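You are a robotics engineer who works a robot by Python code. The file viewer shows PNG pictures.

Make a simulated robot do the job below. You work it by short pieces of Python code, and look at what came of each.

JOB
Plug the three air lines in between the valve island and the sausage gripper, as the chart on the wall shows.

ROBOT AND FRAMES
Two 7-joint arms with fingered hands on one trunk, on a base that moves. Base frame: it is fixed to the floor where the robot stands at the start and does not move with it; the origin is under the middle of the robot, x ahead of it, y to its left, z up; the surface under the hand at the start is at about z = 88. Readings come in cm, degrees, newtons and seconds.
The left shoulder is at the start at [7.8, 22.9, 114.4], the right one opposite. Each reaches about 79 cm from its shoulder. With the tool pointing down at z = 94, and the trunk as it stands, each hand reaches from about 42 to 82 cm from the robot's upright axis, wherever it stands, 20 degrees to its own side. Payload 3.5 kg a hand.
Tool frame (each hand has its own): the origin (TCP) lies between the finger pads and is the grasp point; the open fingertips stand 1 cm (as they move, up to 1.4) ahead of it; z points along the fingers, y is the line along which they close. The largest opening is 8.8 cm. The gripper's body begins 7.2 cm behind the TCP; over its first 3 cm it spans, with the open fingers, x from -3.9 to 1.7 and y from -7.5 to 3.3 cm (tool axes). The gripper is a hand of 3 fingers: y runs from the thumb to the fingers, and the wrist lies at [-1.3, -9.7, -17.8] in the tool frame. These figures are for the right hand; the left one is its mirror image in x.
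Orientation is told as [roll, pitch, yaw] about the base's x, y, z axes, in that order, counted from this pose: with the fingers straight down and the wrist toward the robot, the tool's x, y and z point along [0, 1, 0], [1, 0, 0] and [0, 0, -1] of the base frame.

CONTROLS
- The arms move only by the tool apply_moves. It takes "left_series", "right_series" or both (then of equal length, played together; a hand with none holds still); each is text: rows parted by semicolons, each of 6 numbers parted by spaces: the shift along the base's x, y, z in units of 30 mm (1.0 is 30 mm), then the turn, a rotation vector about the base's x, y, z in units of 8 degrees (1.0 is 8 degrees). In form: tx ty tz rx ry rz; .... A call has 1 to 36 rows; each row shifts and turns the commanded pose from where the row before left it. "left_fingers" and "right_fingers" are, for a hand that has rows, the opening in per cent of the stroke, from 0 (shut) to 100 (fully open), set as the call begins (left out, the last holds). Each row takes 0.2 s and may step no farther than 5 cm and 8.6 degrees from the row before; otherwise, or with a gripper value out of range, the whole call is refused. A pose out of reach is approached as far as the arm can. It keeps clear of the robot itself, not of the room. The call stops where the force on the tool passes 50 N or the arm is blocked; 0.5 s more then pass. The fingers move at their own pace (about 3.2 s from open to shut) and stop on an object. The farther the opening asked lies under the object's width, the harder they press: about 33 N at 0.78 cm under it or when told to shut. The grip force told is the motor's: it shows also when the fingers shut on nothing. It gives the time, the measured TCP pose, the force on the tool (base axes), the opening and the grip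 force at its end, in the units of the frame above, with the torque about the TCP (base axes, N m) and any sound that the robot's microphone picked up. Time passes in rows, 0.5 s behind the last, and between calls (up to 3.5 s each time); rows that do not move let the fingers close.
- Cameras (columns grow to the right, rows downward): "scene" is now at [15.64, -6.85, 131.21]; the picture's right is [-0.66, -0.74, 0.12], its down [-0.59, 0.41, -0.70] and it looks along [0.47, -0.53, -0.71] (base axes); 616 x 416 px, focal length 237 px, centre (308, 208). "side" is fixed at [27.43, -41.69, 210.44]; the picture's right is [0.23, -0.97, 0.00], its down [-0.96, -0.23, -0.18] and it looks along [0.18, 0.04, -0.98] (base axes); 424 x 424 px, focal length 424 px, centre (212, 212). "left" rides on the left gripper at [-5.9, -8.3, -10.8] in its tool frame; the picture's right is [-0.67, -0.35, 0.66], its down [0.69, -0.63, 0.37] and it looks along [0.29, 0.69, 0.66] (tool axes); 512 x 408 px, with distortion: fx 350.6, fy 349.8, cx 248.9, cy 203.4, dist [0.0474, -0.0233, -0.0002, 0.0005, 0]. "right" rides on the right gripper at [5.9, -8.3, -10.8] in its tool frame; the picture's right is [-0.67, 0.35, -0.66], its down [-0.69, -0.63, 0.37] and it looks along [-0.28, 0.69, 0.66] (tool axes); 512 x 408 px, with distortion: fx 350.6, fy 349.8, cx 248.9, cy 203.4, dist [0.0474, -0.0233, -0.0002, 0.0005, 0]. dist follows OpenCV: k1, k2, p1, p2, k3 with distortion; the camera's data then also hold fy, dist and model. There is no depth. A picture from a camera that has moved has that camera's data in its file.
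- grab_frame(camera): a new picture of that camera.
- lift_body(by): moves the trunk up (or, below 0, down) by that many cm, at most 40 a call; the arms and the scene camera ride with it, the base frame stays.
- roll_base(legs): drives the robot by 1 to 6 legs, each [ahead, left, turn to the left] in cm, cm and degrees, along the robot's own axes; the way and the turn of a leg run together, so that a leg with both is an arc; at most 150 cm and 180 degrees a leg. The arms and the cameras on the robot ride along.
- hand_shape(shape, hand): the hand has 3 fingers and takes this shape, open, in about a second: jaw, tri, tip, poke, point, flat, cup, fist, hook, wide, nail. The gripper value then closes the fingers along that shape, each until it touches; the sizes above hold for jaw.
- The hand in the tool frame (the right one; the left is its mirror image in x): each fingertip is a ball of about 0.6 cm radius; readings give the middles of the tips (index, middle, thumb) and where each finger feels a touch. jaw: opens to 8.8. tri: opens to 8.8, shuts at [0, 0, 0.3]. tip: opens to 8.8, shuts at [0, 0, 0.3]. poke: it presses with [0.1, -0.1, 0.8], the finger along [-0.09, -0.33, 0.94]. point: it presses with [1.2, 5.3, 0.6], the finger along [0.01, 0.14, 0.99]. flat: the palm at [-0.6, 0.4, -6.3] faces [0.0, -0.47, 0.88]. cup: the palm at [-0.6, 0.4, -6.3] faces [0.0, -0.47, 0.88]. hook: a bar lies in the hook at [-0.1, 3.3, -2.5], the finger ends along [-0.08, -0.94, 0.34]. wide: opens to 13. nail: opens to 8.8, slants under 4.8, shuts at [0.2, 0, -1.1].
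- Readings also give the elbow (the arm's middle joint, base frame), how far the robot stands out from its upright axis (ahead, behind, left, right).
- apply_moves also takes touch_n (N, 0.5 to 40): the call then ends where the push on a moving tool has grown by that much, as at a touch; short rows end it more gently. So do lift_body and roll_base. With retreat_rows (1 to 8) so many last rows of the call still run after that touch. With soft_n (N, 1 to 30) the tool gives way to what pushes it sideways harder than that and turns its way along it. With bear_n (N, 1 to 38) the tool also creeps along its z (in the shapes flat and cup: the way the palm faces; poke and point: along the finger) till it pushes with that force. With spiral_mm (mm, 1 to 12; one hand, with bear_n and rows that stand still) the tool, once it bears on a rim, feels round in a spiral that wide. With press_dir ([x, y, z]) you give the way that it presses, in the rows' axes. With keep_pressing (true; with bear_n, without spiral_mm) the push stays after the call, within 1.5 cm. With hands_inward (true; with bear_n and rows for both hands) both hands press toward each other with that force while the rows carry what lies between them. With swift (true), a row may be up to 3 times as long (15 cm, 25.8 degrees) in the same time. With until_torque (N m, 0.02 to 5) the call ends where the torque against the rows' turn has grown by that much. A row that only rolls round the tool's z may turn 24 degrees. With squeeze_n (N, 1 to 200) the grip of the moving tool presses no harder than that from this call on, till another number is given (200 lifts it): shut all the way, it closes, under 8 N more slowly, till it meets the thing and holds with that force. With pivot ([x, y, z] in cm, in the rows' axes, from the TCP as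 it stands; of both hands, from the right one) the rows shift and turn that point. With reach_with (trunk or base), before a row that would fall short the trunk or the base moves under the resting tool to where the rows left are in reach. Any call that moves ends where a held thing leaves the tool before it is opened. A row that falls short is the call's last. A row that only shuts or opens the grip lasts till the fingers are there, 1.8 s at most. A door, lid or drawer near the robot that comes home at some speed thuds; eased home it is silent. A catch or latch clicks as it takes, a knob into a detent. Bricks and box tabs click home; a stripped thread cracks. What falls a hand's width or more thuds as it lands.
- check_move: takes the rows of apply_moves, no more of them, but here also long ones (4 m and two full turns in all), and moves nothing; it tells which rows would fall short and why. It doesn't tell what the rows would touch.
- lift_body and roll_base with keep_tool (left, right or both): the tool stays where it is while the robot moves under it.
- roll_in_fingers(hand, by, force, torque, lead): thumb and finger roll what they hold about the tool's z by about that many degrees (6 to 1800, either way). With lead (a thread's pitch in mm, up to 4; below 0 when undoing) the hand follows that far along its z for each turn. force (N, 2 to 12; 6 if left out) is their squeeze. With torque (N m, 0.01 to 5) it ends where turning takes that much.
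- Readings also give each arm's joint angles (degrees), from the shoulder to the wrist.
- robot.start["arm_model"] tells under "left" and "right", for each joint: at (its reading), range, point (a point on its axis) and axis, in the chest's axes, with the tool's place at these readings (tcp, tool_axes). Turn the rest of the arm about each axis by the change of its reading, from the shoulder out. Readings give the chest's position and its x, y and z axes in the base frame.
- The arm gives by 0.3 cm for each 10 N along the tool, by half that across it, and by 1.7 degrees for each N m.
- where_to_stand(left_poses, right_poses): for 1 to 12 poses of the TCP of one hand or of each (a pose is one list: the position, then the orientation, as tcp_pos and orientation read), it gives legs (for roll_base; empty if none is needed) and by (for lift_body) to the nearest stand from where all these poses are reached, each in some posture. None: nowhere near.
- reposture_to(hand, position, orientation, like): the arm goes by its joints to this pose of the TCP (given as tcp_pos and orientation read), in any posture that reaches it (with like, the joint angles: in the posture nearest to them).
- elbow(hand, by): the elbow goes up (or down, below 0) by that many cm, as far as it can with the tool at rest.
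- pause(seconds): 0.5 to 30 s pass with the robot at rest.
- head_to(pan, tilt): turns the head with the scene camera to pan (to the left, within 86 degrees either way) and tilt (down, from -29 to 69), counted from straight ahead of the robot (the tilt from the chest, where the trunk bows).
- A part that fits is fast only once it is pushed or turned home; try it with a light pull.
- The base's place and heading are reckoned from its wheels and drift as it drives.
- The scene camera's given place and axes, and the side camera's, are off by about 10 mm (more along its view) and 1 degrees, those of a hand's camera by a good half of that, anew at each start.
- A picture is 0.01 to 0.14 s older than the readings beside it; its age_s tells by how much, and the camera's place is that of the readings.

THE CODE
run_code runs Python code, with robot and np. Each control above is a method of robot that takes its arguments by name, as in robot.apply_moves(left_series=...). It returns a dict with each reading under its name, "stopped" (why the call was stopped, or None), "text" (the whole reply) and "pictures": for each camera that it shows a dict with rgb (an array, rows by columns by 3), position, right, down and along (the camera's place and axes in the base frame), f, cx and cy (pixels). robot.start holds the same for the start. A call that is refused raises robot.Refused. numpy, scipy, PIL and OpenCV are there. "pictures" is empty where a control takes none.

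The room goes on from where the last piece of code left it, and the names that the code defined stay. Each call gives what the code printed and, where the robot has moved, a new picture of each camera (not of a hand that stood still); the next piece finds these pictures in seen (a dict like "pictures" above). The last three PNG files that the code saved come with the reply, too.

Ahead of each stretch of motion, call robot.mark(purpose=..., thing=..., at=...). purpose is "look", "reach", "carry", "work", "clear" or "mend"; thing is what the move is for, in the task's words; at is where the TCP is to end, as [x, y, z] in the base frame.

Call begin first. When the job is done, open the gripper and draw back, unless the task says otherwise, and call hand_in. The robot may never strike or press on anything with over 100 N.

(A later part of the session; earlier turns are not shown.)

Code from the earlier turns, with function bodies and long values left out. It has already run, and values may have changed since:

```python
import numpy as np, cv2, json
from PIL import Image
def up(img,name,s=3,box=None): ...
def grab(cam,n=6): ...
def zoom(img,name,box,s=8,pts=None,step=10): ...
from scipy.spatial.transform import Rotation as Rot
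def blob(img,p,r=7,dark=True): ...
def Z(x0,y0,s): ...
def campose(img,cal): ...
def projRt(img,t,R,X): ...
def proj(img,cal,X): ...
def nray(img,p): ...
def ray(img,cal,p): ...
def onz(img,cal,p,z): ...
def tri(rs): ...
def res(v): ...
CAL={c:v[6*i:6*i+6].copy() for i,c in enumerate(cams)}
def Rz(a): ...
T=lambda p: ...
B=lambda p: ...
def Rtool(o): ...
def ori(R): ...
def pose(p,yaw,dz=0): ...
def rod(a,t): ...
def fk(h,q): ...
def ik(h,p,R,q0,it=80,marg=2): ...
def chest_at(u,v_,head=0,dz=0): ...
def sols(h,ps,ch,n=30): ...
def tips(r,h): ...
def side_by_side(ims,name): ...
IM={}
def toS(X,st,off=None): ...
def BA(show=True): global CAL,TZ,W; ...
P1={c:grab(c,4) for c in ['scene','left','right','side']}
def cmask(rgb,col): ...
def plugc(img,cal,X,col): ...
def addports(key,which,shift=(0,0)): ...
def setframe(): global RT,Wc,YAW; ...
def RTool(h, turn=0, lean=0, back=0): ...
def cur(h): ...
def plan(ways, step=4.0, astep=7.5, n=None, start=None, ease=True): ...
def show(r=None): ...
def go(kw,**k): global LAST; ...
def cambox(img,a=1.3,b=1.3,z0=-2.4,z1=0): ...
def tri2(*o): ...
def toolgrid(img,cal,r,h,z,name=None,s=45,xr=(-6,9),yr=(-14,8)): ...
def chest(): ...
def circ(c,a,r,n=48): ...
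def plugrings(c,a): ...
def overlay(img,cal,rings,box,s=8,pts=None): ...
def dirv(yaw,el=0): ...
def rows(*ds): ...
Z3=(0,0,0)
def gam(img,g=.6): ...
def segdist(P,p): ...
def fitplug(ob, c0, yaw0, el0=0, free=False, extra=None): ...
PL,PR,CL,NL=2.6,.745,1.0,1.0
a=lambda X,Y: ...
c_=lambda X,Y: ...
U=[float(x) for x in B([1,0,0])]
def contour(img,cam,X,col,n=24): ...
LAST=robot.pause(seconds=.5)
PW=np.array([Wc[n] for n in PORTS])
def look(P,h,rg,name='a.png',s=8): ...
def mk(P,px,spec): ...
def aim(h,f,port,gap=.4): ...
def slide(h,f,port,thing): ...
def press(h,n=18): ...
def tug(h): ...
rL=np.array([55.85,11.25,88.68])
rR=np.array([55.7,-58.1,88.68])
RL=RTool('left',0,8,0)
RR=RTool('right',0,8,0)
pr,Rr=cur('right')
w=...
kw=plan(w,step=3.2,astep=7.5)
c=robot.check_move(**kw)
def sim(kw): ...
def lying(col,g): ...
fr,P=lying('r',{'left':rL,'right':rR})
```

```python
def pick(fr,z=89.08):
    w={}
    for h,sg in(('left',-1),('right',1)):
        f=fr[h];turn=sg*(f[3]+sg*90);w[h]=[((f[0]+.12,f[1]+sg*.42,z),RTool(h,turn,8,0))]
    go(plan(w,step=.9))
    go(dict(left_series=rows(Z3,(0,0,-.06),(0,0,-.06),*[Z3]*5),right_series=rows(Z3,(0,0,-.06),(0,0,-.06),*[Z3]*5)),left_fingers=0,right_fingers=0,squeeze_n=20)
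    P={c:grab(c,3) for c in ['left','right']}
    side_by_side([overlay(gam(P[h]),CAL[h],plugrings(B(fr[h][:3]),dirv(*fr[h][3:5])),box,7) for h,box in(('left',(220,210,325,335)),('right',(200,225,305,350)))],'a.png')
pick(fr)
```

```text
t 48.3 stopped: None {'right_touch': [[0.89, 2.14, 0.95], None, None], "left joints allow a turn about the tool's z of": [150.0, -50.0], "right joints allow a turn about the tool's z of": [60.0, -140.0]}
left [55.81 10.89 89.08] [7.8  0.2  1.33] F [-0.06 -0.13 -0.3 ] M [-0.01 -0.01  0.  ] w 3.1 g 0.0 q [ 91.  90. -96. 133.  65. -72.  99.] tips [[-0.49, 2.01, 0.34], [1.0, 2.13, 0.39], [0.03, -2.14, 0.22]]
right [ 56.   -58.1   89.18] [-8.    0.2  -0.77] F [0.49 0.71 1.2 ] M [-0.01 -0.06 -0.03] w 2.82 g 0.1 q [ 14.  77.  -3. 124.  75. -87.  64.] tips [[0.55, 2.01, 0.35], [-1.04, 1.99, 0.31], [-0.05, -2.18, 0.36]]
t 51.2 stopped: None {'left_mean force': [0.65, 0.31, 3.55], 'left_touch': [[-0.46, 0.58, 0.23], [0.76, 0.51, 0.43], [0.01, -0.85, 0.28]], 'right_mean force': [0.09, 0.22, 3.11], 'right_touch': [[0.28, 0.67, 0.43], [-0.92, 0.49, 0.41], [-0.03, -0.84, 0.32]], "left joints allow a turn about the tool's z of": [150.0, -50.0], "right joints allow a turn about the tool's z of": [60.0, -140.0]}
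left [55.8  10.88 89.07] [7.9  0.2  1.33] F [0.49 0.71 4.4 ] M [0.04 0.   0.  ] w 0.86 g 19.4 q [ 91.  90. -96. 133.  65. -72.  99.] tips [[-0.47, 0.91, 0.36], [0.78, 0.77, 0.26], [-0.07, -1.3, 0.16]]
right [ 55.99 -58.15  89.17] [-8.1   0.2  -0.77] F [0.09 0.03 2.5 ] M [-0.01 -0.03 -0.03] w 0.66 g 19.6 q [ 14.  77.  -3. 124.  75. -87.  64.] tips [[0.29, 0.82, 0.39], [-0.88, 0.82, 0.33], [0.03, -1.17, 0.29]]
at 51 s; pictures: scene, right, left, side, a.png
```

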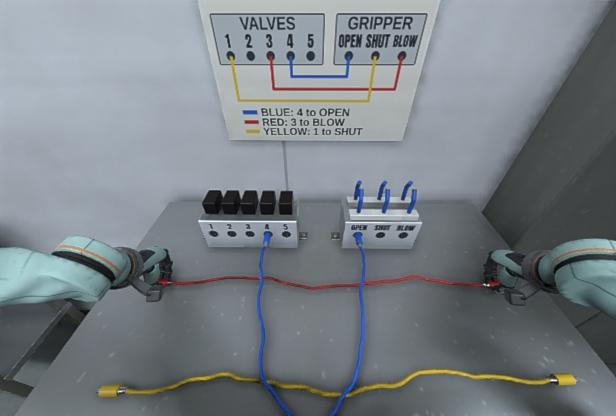

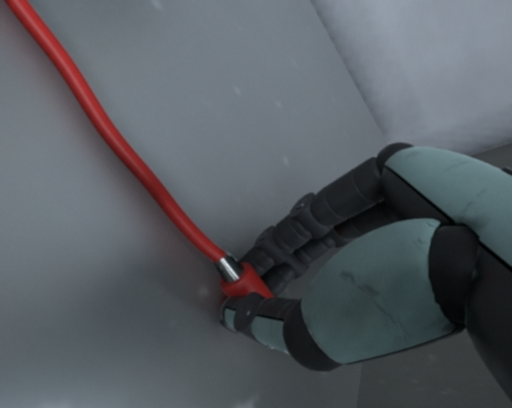

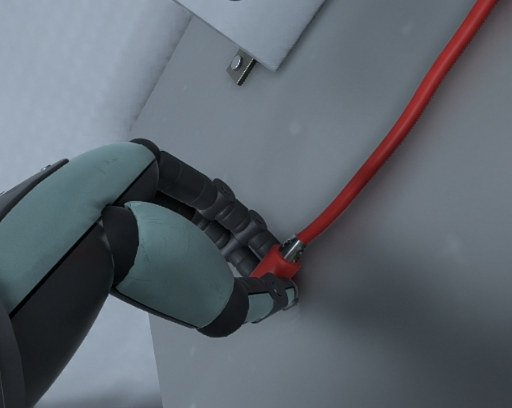

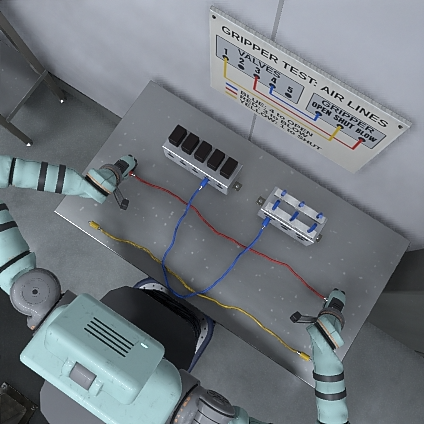

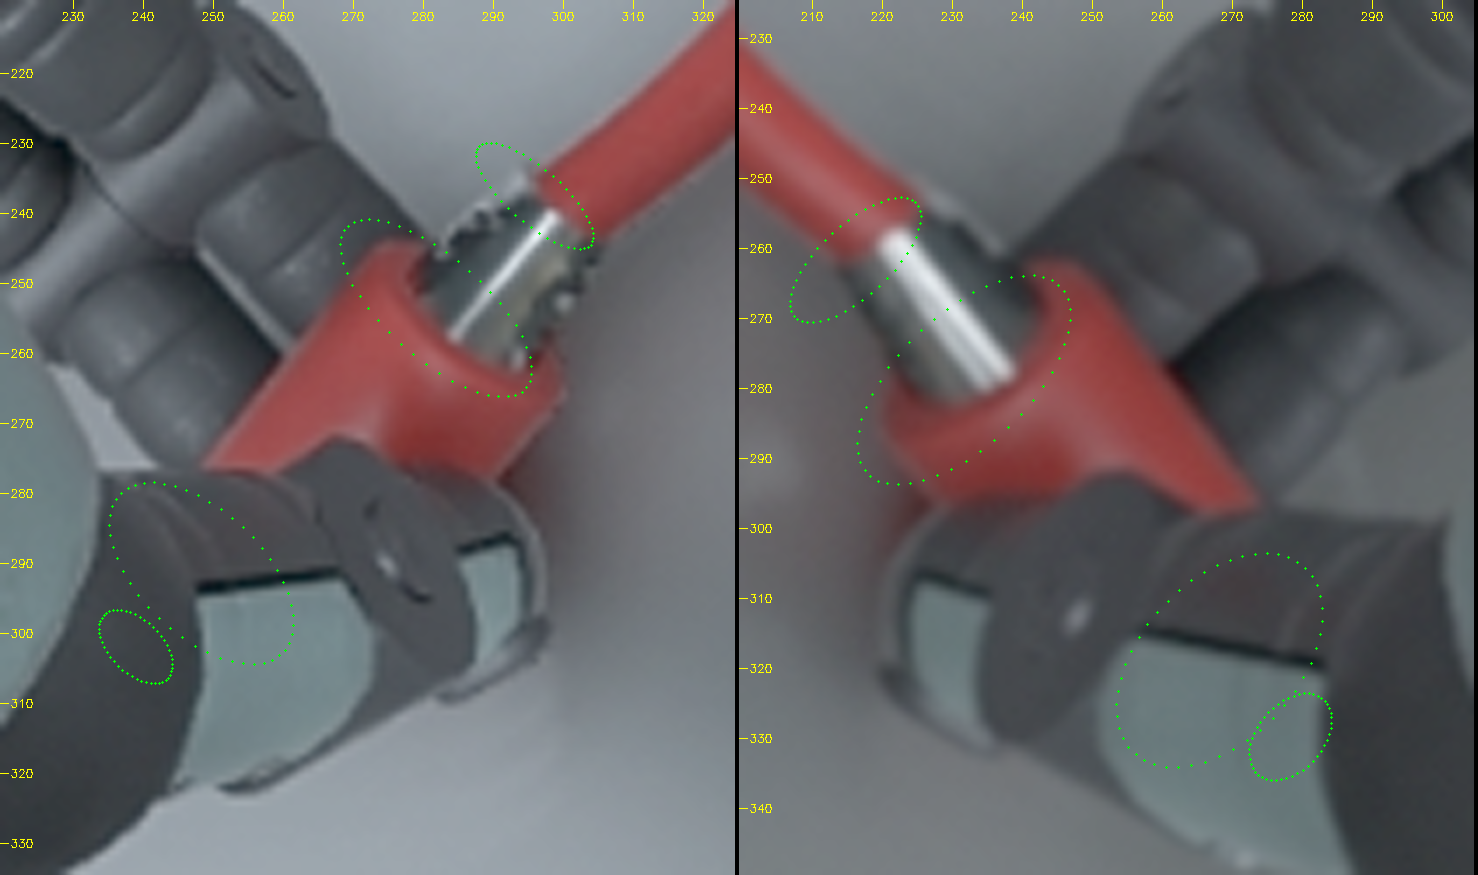

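```python
p3,pB=T(Wc['p3']),T(Wc['BLOW'])
w={'left':[((56.8,9.8,91.3),RTool('left',16,8,0)),((59.8,2.5,93),RTool('left',58,8,0)),(p3+[-4.3,-.15,.42],RTool('left',90,9,0))],
   'right':[((56.9,-57.1,91.3),RTool('right',16,8,0)),((59.8,-49.9,93),RTool('right',58,8,0)),(pB+[-4.3,.15,.42],RTool('right',90,9,0))]}
kw=plan(w,step=2.2,astep=6);c=robot.check_move(**kw);print(c['text'].split('\n')[0]);sim(kw)
if c['text'].startswith('every row'):
    robot.mark(purpose='carry',thing='red air line to port 3 and BLOW',at=[float(x) for x in B(w['right'][-1][0])]);go(kw)
    P={c:grab(c,4) for c in ['left','right','scene']}
    pxL=look(P,'left',plugrings(cur('left')[0]+B([.45,.15,-.42]),dirv(0)),'a.png');pxR=look(P,'right',plugrings(cur('right')[0]+B([.45,-.15,-.42]),dirv(0)),'b.png')
```

```text
every row is in reach
left [ 94.  67. -85. 101. 132. -52. -37.] 0.0 [[31.0, 31.0, 119.0], [30.0, 32.0, 119.0], [30.0, 32.0, 120.0], [31.0, 31.0, 120.0], [32.0, 30.0, 120.0], [34.0, 29.0, 120.0], [36.0, 28.0, 119.0], [39.0, 26.0, 118.0], [41.0, 24.0, 117.0]]
right [ 51.  58. -21.  98. 125. -99. -24.] 0.0 [[22.0, -72.0, 104.0], [22.0, -72.0, 105.0], [23.0, -72.0, 105.0], [24.0, -72.0, 104.0], [27.0, -71.0, 104.0], [29.0, -70.0, 103.0], [32.0, -68.0, 102.0], [34.0, -66.0, 102.0], [36.0, -64.0, 101.0]]
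t 55.1 stopped: None {'left_touch': [[-0.6, 0.57, 0.34], [0.86, 0.5, 0.36], [0.04, -0.94, 0.22]], 'right_touch': [[0.31, 0.69, 0.28], [-0.98, 0.71, 0.39], [-0.19, -0.73, 0.37]], "left joints allow a turn about the tool's z of": [220.0, -20.0], "right joints allow a turn about the tool's z of": [130.0, -210.0]}
left [61.38 -6.44 93.09] [  9.1    0.   -89.47] F [ 0.67 -0.08  0.2 ] M [-0.01 -0.07 -0.03] w 0.82 g 20.2 q [ 93.  68. -84. 103. 130. -52. -35.] tips [[-0.47, 0.91, 0.36], [0.86, 0.84, 0.28], [-0.07, -1.3, 0.16]]
right [ 61.52 -41.14  92.96] [-9.1  -0.1  90.03] F [ 0.16 -0.15  0.  ] M [ 0.01 -0.01 -0.01] w 0.67 g 20.0 q [ 51.  58. -21.  99. 125. -99. -23.] tips [[0.29, 0.82, 0.39], [-0.94, 0.98, 0.3], [-0.19, -1.13, 0.17]]
[('left', (np.int64(228), np.int64(223), np.int64(312), np.int64(327)), 8), ('right', (np.int64(329), 0, np.int64(401), np.int64(87)), 8), ('scene', (np.int64(230), np.int64(229), np.int64(260), np.int64(271)), 20)] [   0  676 1256 1860]
[('right', (np.int64(213), np.int64(243), np.int64(297), np.int64(347)), 8), ('left', (np.int64(114), 0, np.int64(186), np.int64(92)), 8), ('scene', (np.int64(395), np.int64(229), np.int64(425), np.int64(271)), 20)] [   0  676 1256 1860]
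at 56 s; pictures: scene, right, left, side, a.png, b.png
```

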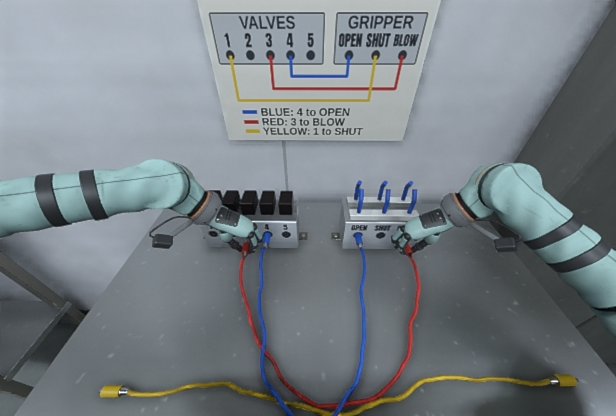

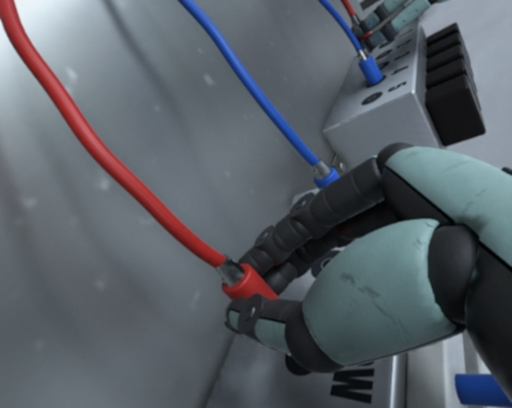

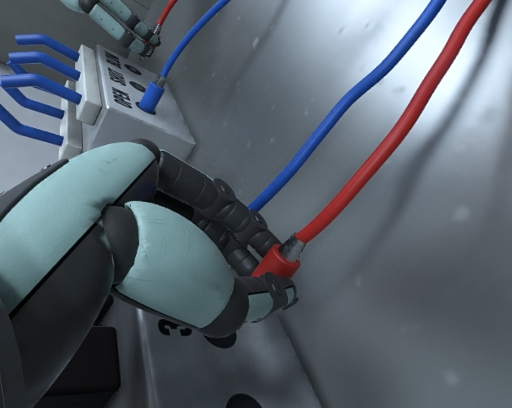

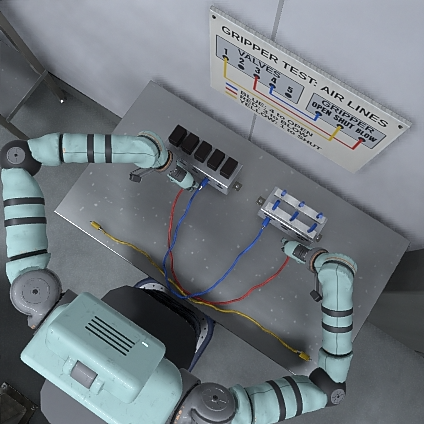

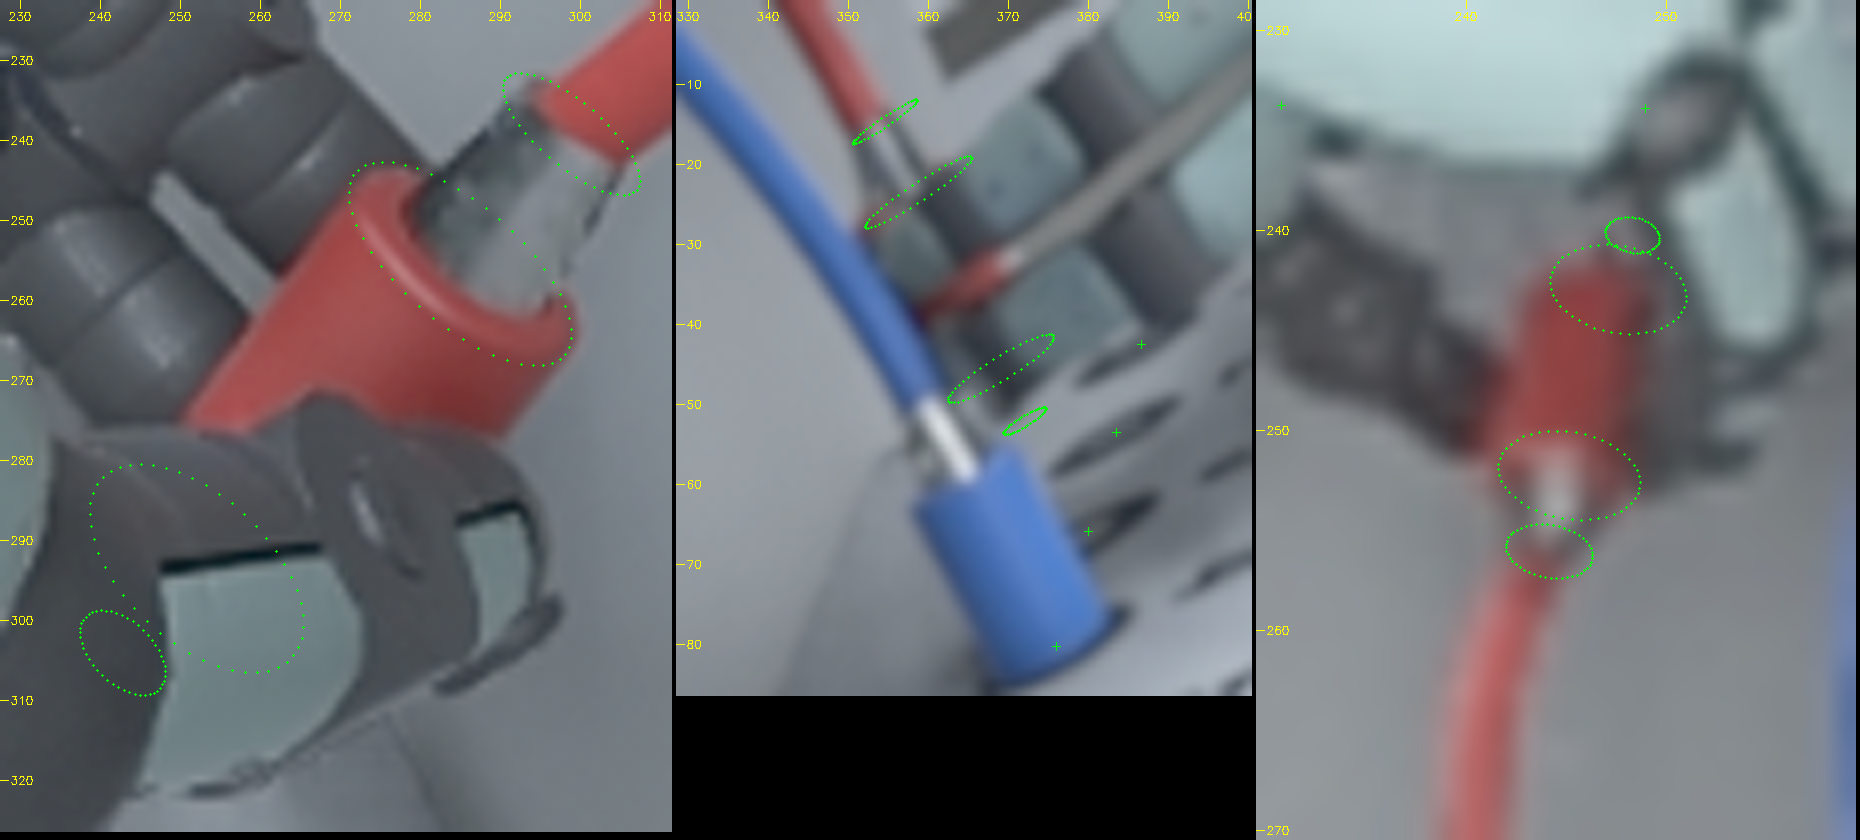

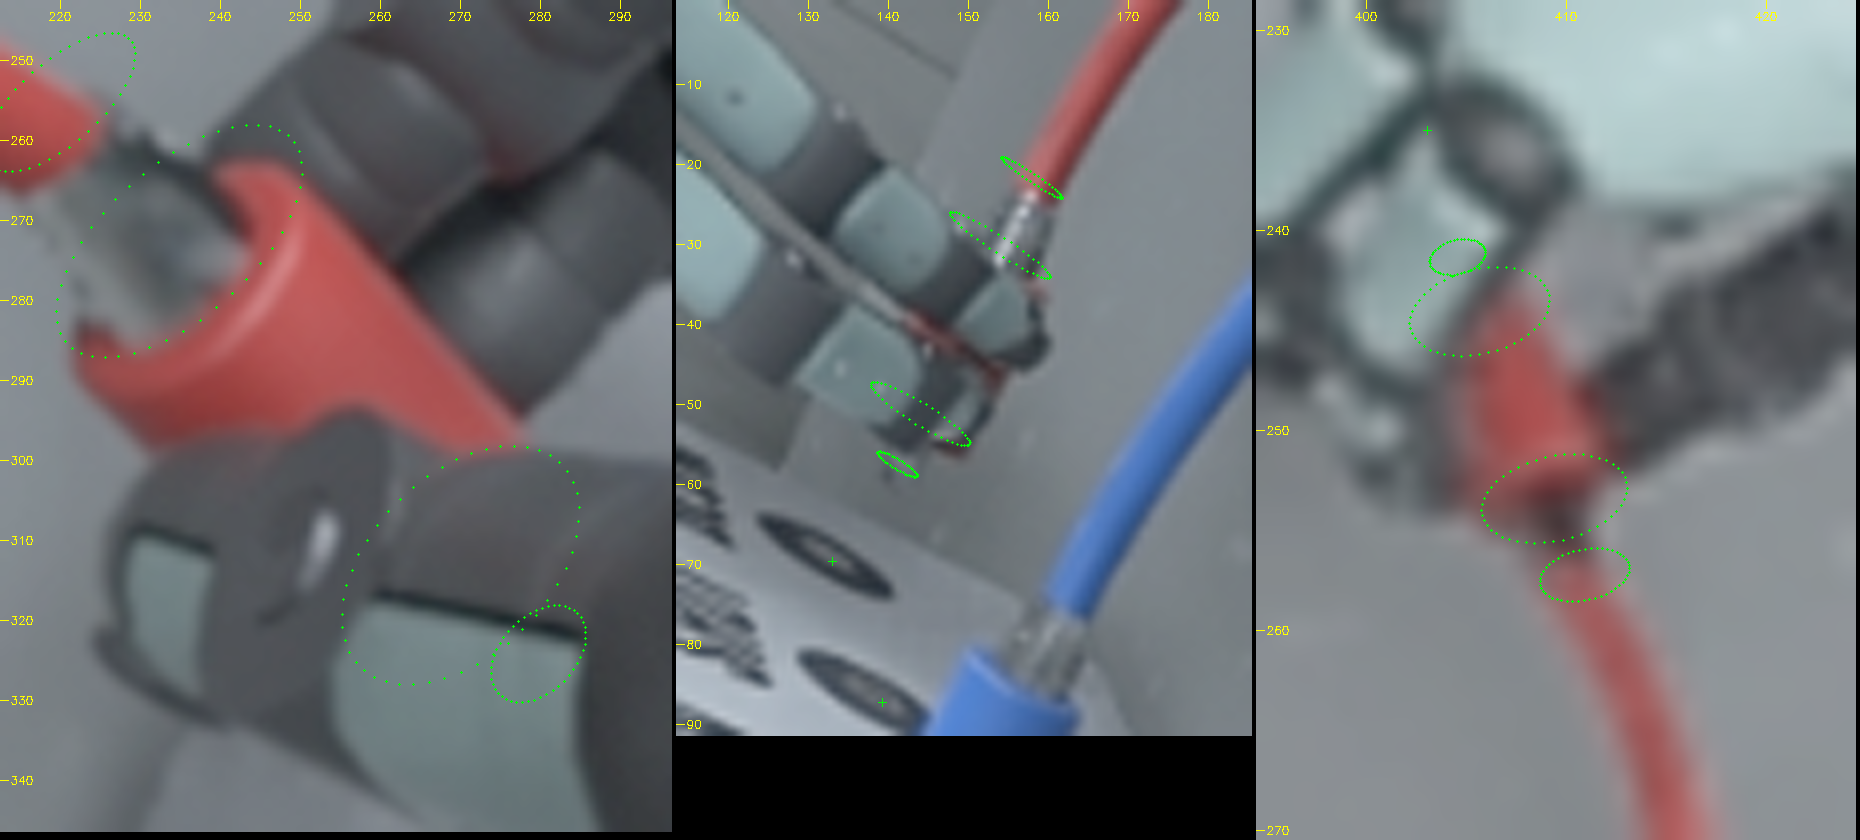

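```python
obl=mk(P,pxL,[('left','hull',[(183,420),(255,318),(335,203),(360,173),(392,166),(572,308),(577,338),(555,372),(502,432)],.7),('left','rear',[(360,235),(405,300),(480,350)],1.5),('left','collar',[(572,130)],1.),
('right','collar',[(874,122)],1.),('scene','hull',[(1580,255),(1510,330),(1650,330)],.5),('scene','collar',[(1532,552)],.7)])
fl=fitplug(obl,T(cur('left')[0])+[.45,.15,-.42],0)
obr=mk(P,pxR,[('right','hull',[(522,422),(420,305),(310,182),(275,160),(240,157),(72,345),(80,378),(145,445)],.7),('right','rear',[(295,240),(255,320),(190,375),(125,392)],1.5),('right','collar',[(68,160)],1.2),
('left','collar',[(1033+7,197+4)],1.),('left','nipple',[(893+7,479+4)],1.2),('scene','hull',[(1565,340)],.5),('scene','collar',[(1570,565)],.7)])
fr_=fitplug(obr,T(cur('right')[0])+[.45,-.15,-.42],0)
for h,f,pt,nm in(('left',fl,p3,'a.png'),('right',fr_,pB,'b.png')):
    p,R=cur(h);print('tool',R.T@(B(f[:3])-p),'tip',f[:3]+T(dirv(*f[3:5]))*2.3,pt);look(P,h,plugrings(B(f[:3]),dirv(*f[3:5])),nm)
```

```text
fit [61.79 -6.14 92.71  3.92 -0.4 ] sd [0.03 0.04 0.05 1.26 1.38] res [ 0.7  0.4 -0.2 -0.2 -0.8 -0.   0.2  0.3  1.1 -0.1 -0.8 -0.7 -0.4 -0.6  1.7 -0.6  0.9 -0.8  0.9  1.2 -0. ]
fit [ 62.21 -41.25  92.45   1.94   1.18] sd [0.03 0.04 0.04 1.15 1.21] res [ 0.4 -0.3 -0.5  0.2 -0.5  0.1  0.1 -0.   0.5 -0.1 -0.2  0.3 -0.3 -1.5 -0.8 -0.2 -1.2  1.4 -0.6  0.5 -0. ]
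tool [ 0.34 -0.29  0.44] tip [64.09 -5.98 92.69] [65.79 -6.07 92.75]
[('left', (np.int64(228), np.int64(223), np.int64(312), np.int64(327)), 8), ('right', (np.int64(329), 0, np.int64(401), np.int64(87)), 8), ('scene', (np.int64(230), np.int64(229), np.int64(260), np.int64(271)), 20)] [   0  676 1256 1860]
tool [-0.6  -0.11  0.62] tip [ 64.51 -41.17  92.49] [ 65.81 -41.41  92.75]
[('right', (np.int64(213), np.int64(243), np.int64(297), np.int64(347)), 8), ('left', (np.int64(114), 0, np.int64(186), np.int64(97)), 8), ('scene', (np.int64(390), np.int64(229), np.int64(420), np.int64(271)), 20)] [   0  676 1256 1860]
at 56 s; pictures: a.png, b.png
```

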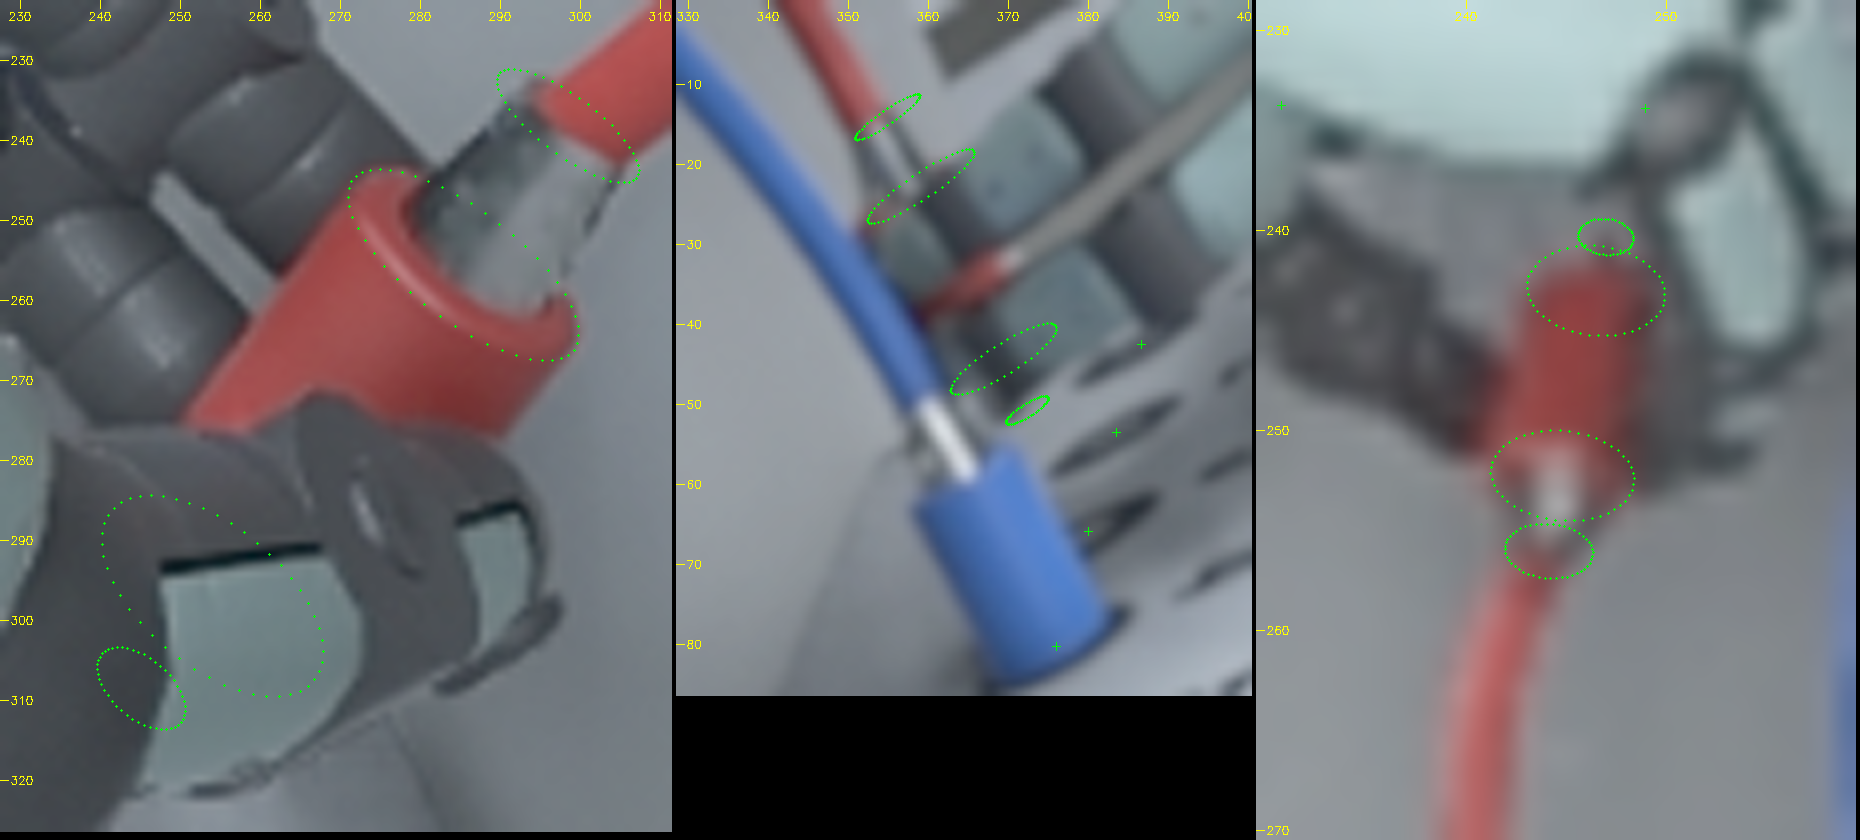

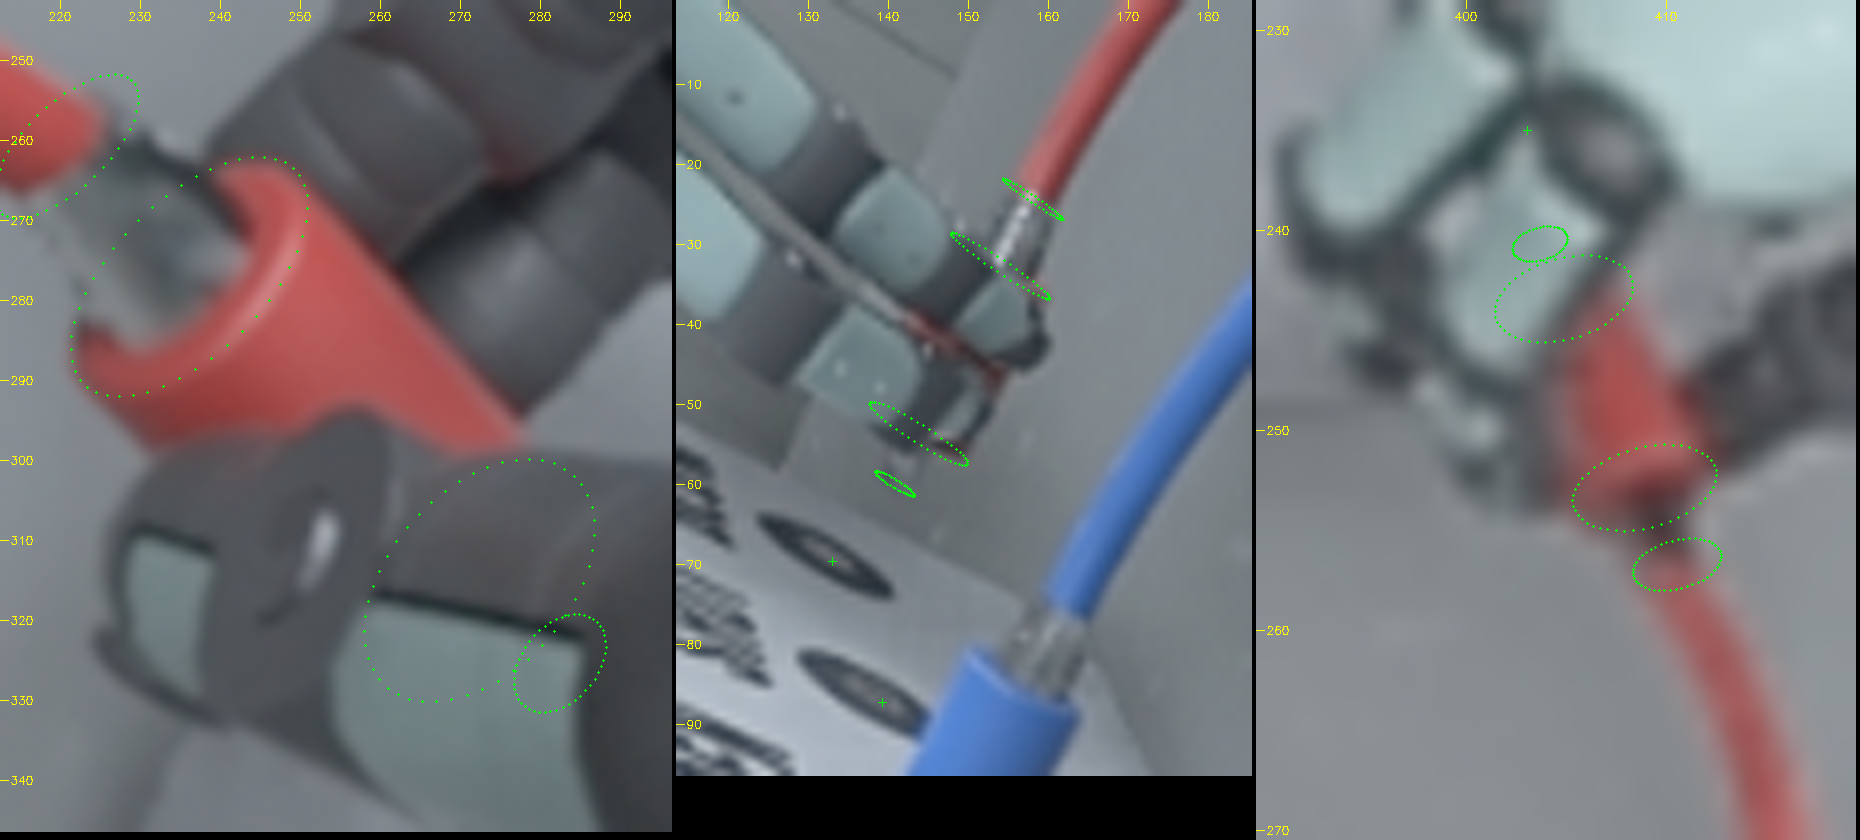

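```python
def slide2(fs,ports,thing):
    w={h:[aim(h,fs[h],ports[h])] for h in fs};k=plan(w,step=.5,astep=2.5,ease=False)
    for h in fs: k[h+'_series']+='; '+rows((.3,0,0),*[(.2,0,0)]*6);print(h,'tip at the face when u =',round(w[h][0][0][0]+.4,2),w[h][0][0])
    robot.mark(purpose='work',thing=thing,at=[float(x) for x in B(w['right'][0][0]+[1.4,0,0])]);go(k,touch_n=5)
    return {h:w[h][0][0][0]+.4 for h in fs}
face=slide2({'left':fl,'right':fr_},{'left':'p3','right':'BLOW'},'red air line into port 3 and BLOW')
P={c:grab(c,3) for c in ['left','right','scene']}
look(P,'left',plugrings(Wc['p3']-dirv(0)*(PL/2+.5),dirv(0)),'a.png');look(P,'right',plugrings(Wc['BLOW']-dirv(0)*(PL/2+.5),dirv(0)),'b.png');
```

```text
left tip at the face when u = 63.07 [62.67 -6.34 93.14]
right tip at the face when u = 62.83 [ 62.43 -41.28  93.28]
t 58.2 stopped: stopped in row 9 (right hand): the force on the tool changed by as much as was asked; the commanded pose now lies on the row's line, as far along as the tool got {'left_touch': [[-0.61, 0.58, 0.33], [0.7, 0.51, 0.34], [-0.12, -0.94, 0.27]], 'right_touch': [[0.33, 0.71, 0.24], [-1.0, 0.67, 0.41], [-0.14, -0.78, 0.29]], "left joints allow a turn about the tool's z of": [90.0, -30.0], "right joints allow a turn about the tool's z of": [130.0, -70.0], 'stopped in row 9 (right hand)': "the force on the tool changed by as much as was asked; the commanded pose now lies on the row's line, as far along as the tool got"}
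left [63.66 -6.25 93.27] [  9.6    0.   -93.77] F [-1.61 -1.43  0.7 ] M [ 0.    0.   -0.01] w 0.84 g 20.3 q [ 92.  64. -81.  95. 136. -58. -43.] tips [[-0.56, 0.91, 0.26], [0.71, 0.76, 0.21], [-0.07, -1.3, 0.16]]
right [ 63.48 -41.21  93.45] [-8.    0.   88.23] F [-3.24  1.91 -0.7 ] M [-0.02 -0.02  0.05] w 0.64 g 20.0 q [  54.   56.  -23.   94.  125. -100.  -23.] tips [[0.34, 0.95, 0.43], [-0.94, 0.98, 0.3], [-0.13, -1.1, 0.2]]
[('left', (np.int64(228), np.int64(223), np.int64(312), np.int64(327)), 8), ('right', (np.int64(324), 0, np.int64(396), np.int64(82)), 8), ('scene', (np.int64(230), np.int64(219), np.int64(260), np.int64(261)), 20)] [   0  676 1256 1860]
[('right', (np.int64(208), np.int64(248), np.int64(292), np.int64(352)), 8), ('left', (np.int64(104), np.int64(3), np.int64(176), np.int64(107)), 8), ('scene', (np.int64(390), np.int64(219), np.int64(420), np.int64(261)), 20)] [   0  676 1256 1860]
at 58 s; pictures: scene, right, left, side, a.png, b.png
```

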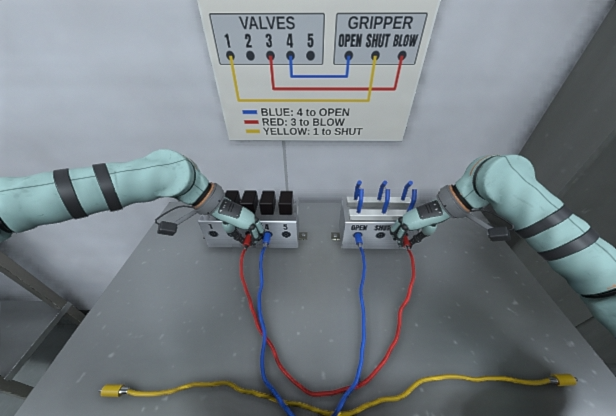

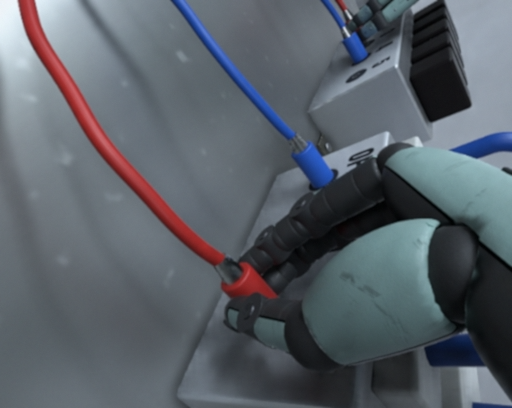

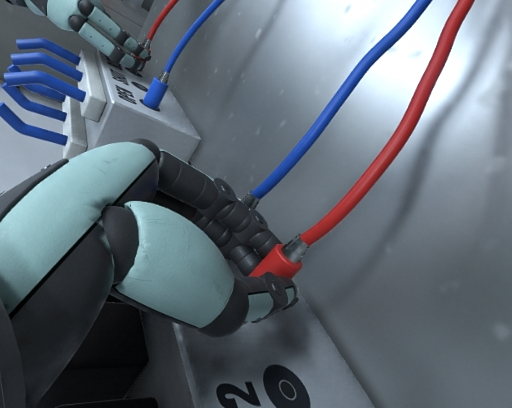

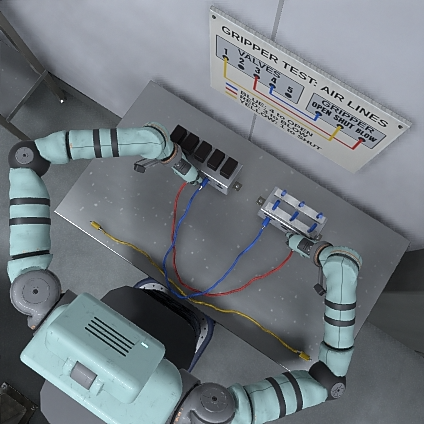

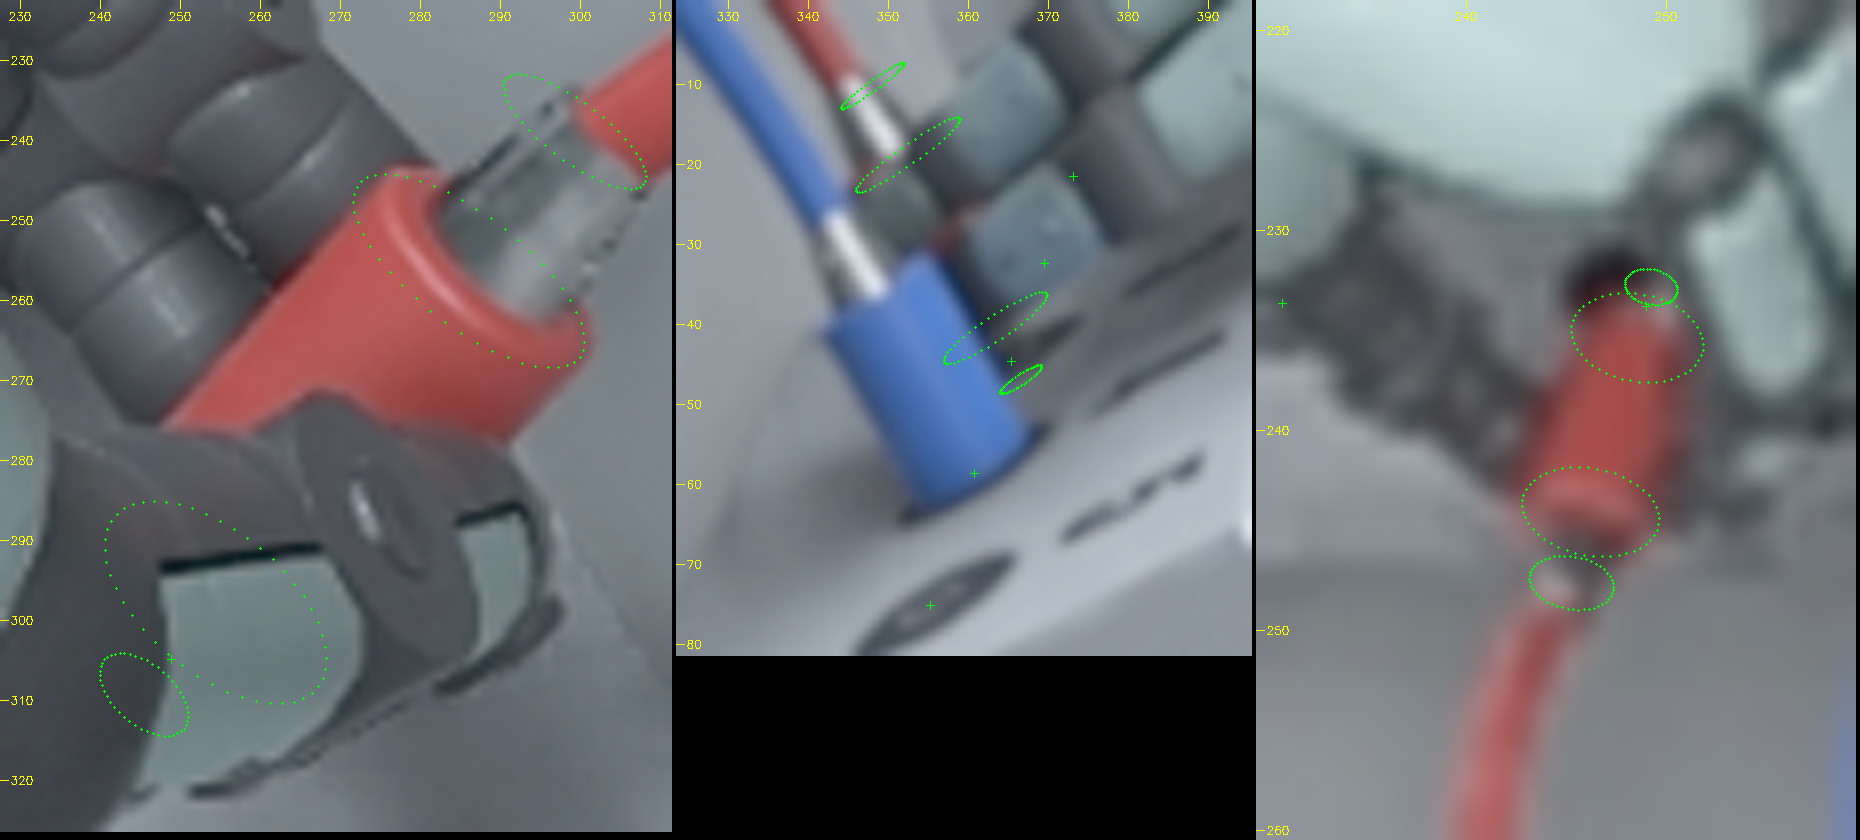

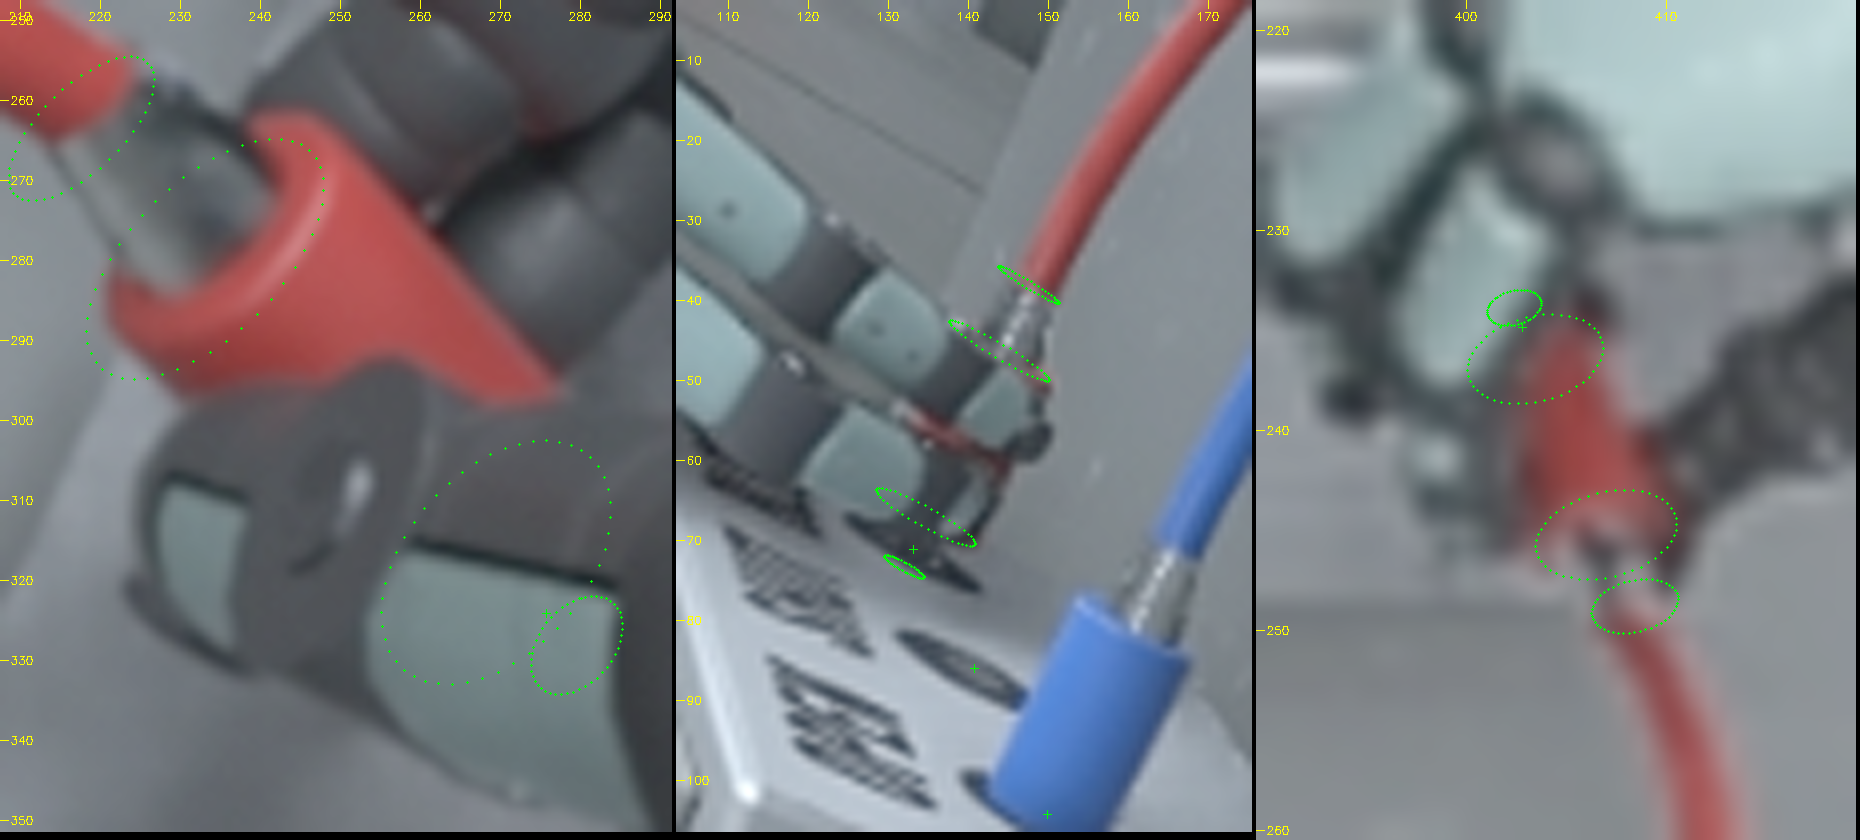

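```python
def press(h,n=20,first=Z3,k=9):
    go({h+'_series':rows(first,*[Z3]*k)},bear_n=n,press_dir=U);return 'snap' in str(LAST.get('heard'))
okR=press('right');print(okR)
if okR: okL=press('left',first=(0,-.06,0,0,0,2.));print(okL)
```

```text
t 60.7 stopped: None {'left_mean force': [-0.25, -1.6, 0.69], 'left_touch': [[-0.59, 0.56, 0.37], [0.59, 0.48, 0.29], [-0.12, -1.07, 0.34]], 'right_mean force': [-8.73, 5.7, 0.05], 'right_touch': [[0.78, 0.62, 0.42], [-0.87, 0.68, 0.39], [0.1, -0.77, 0.32]], "right joints allow a turn about the tool's z of": [140.0, -70.0], 'heard': 'snap'}
left [63.63 -6.23 93.29] [  9.6   -0.1  -93.87] F [-0.79 -2.52  1.4 ] M [-0.   -0.05 -0.04] w 0.91 g 20.0 q [ 92.  64. -81.  94. 137. -58. -43.] tips [[-0.63, 0.81, 0.3], [0.71, 0.76, 0.21], [-0.07, -1.3, 0.16]]
right [ 64.25 -41.33  93.36] [-8.    0.   88.33] F [-9.31  1.64  0.2 ] M [ 0.07 -0.02  0.01] w 0.62 g 20.0 q [  56.   55.  -24.   91.  125. -101.  -24.] tips [[0.81, 0.95, 0.34], [-0.93, 0.95, 0.38], [0.1, -1.18, 0.19]]
True
t 63.0 stopped: None {'left_mean force': [-12.4, -0.04, 1.36], 'left_touch': [[-0.65, 0.75, 0.37], [0.69, 0.45, 0.29], [-0.46, -0.84, 0.19]], 'right_mean force': [-8.87, 5.01, -0.93], 'right_touch': [[0.56, 0.71, 0.41], [-0.96, 0.75, 0.38], [-0.01, -0.81, 0.34]], "left joints allow a turn about the tool's z of": [90.0, -30.0]}
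left [64.51 -6.44 93.4 ] [  9.5   -0.2  -91.97] F [-13.8   -3.59   3.1 ] M [-0.03  0.02 -0.04] w 0.84 g 19.9 q [ 92.  62. -81.  92. 136. -59. -42.] tips [[-0.64, 1.06, 0.32], [0.71, 0.76, 0.21], [-0.48, -1.2, 0.18]]
right [ 64.16 -41.37  93.51] [-8.   -0.1  88.43] F [-9.29  0.69 -0.6 ] M [-0.   -0.02  0.11] w 0.62 g 19.6 q [  56.   55.  -24.   90.  125. -101.  -24.] tips [[0.64, 0.98, 0.38], [-1.01, 1.04, 0.29], [0.02, -1.09, 0.25]]
False
at 63 s; pictures: scene, right, left, side
```

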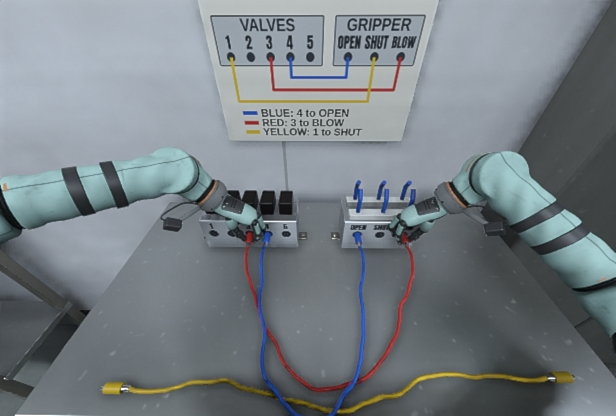

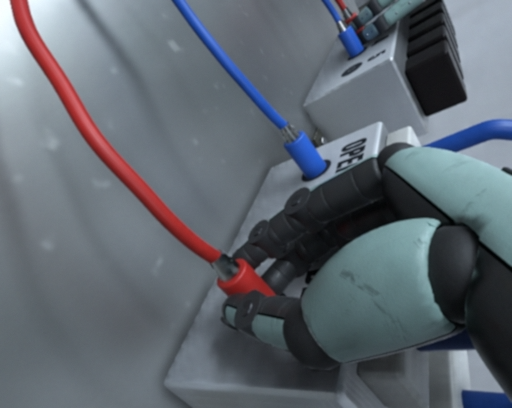

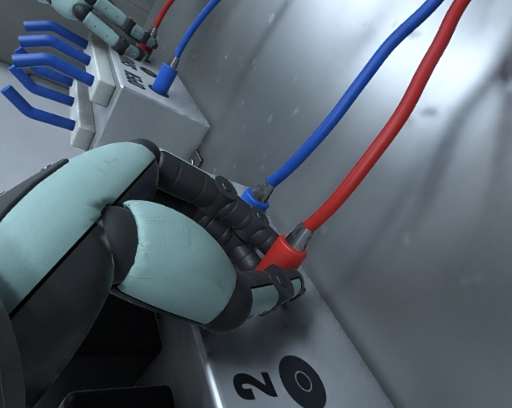

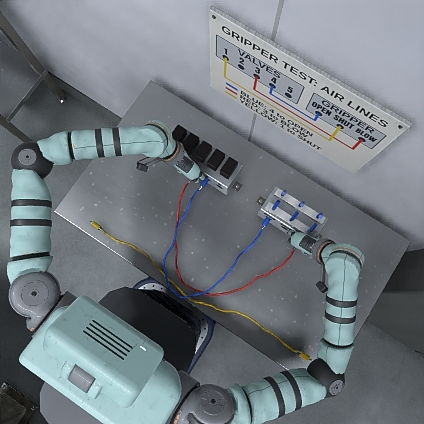

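```python
P={c:grab(c,4) for c in ['left','right','scene']}
rg=plugrings(Wc['p3']-dirv(0)*(PL/2),dirv(0))+plugrings(Wc['p4']-dirv(0)*(PL/2),dirv(0))
look(P,'left',rg,'a.png')
Image.fromarray(overlay(gam(P['left']),CAL['left'],rg,(215,175,345,408),6,proj(P['left'],CAL['left'],PW[1:3]))).save('b.png')
```

```text
[('left', (np.int64(233), np.int64(223), np.int64(317), np.int64(327)), 8), ('right', (np.int64(319), 0, np.int64(391), np.int64(82)), 8), ('scene', (np.int64(235), np.int64(219), np.int64(265), np.int64(261)), 20)] [   0  676 1256 1860]
at 63 s; pictures: a.png, b.png
```

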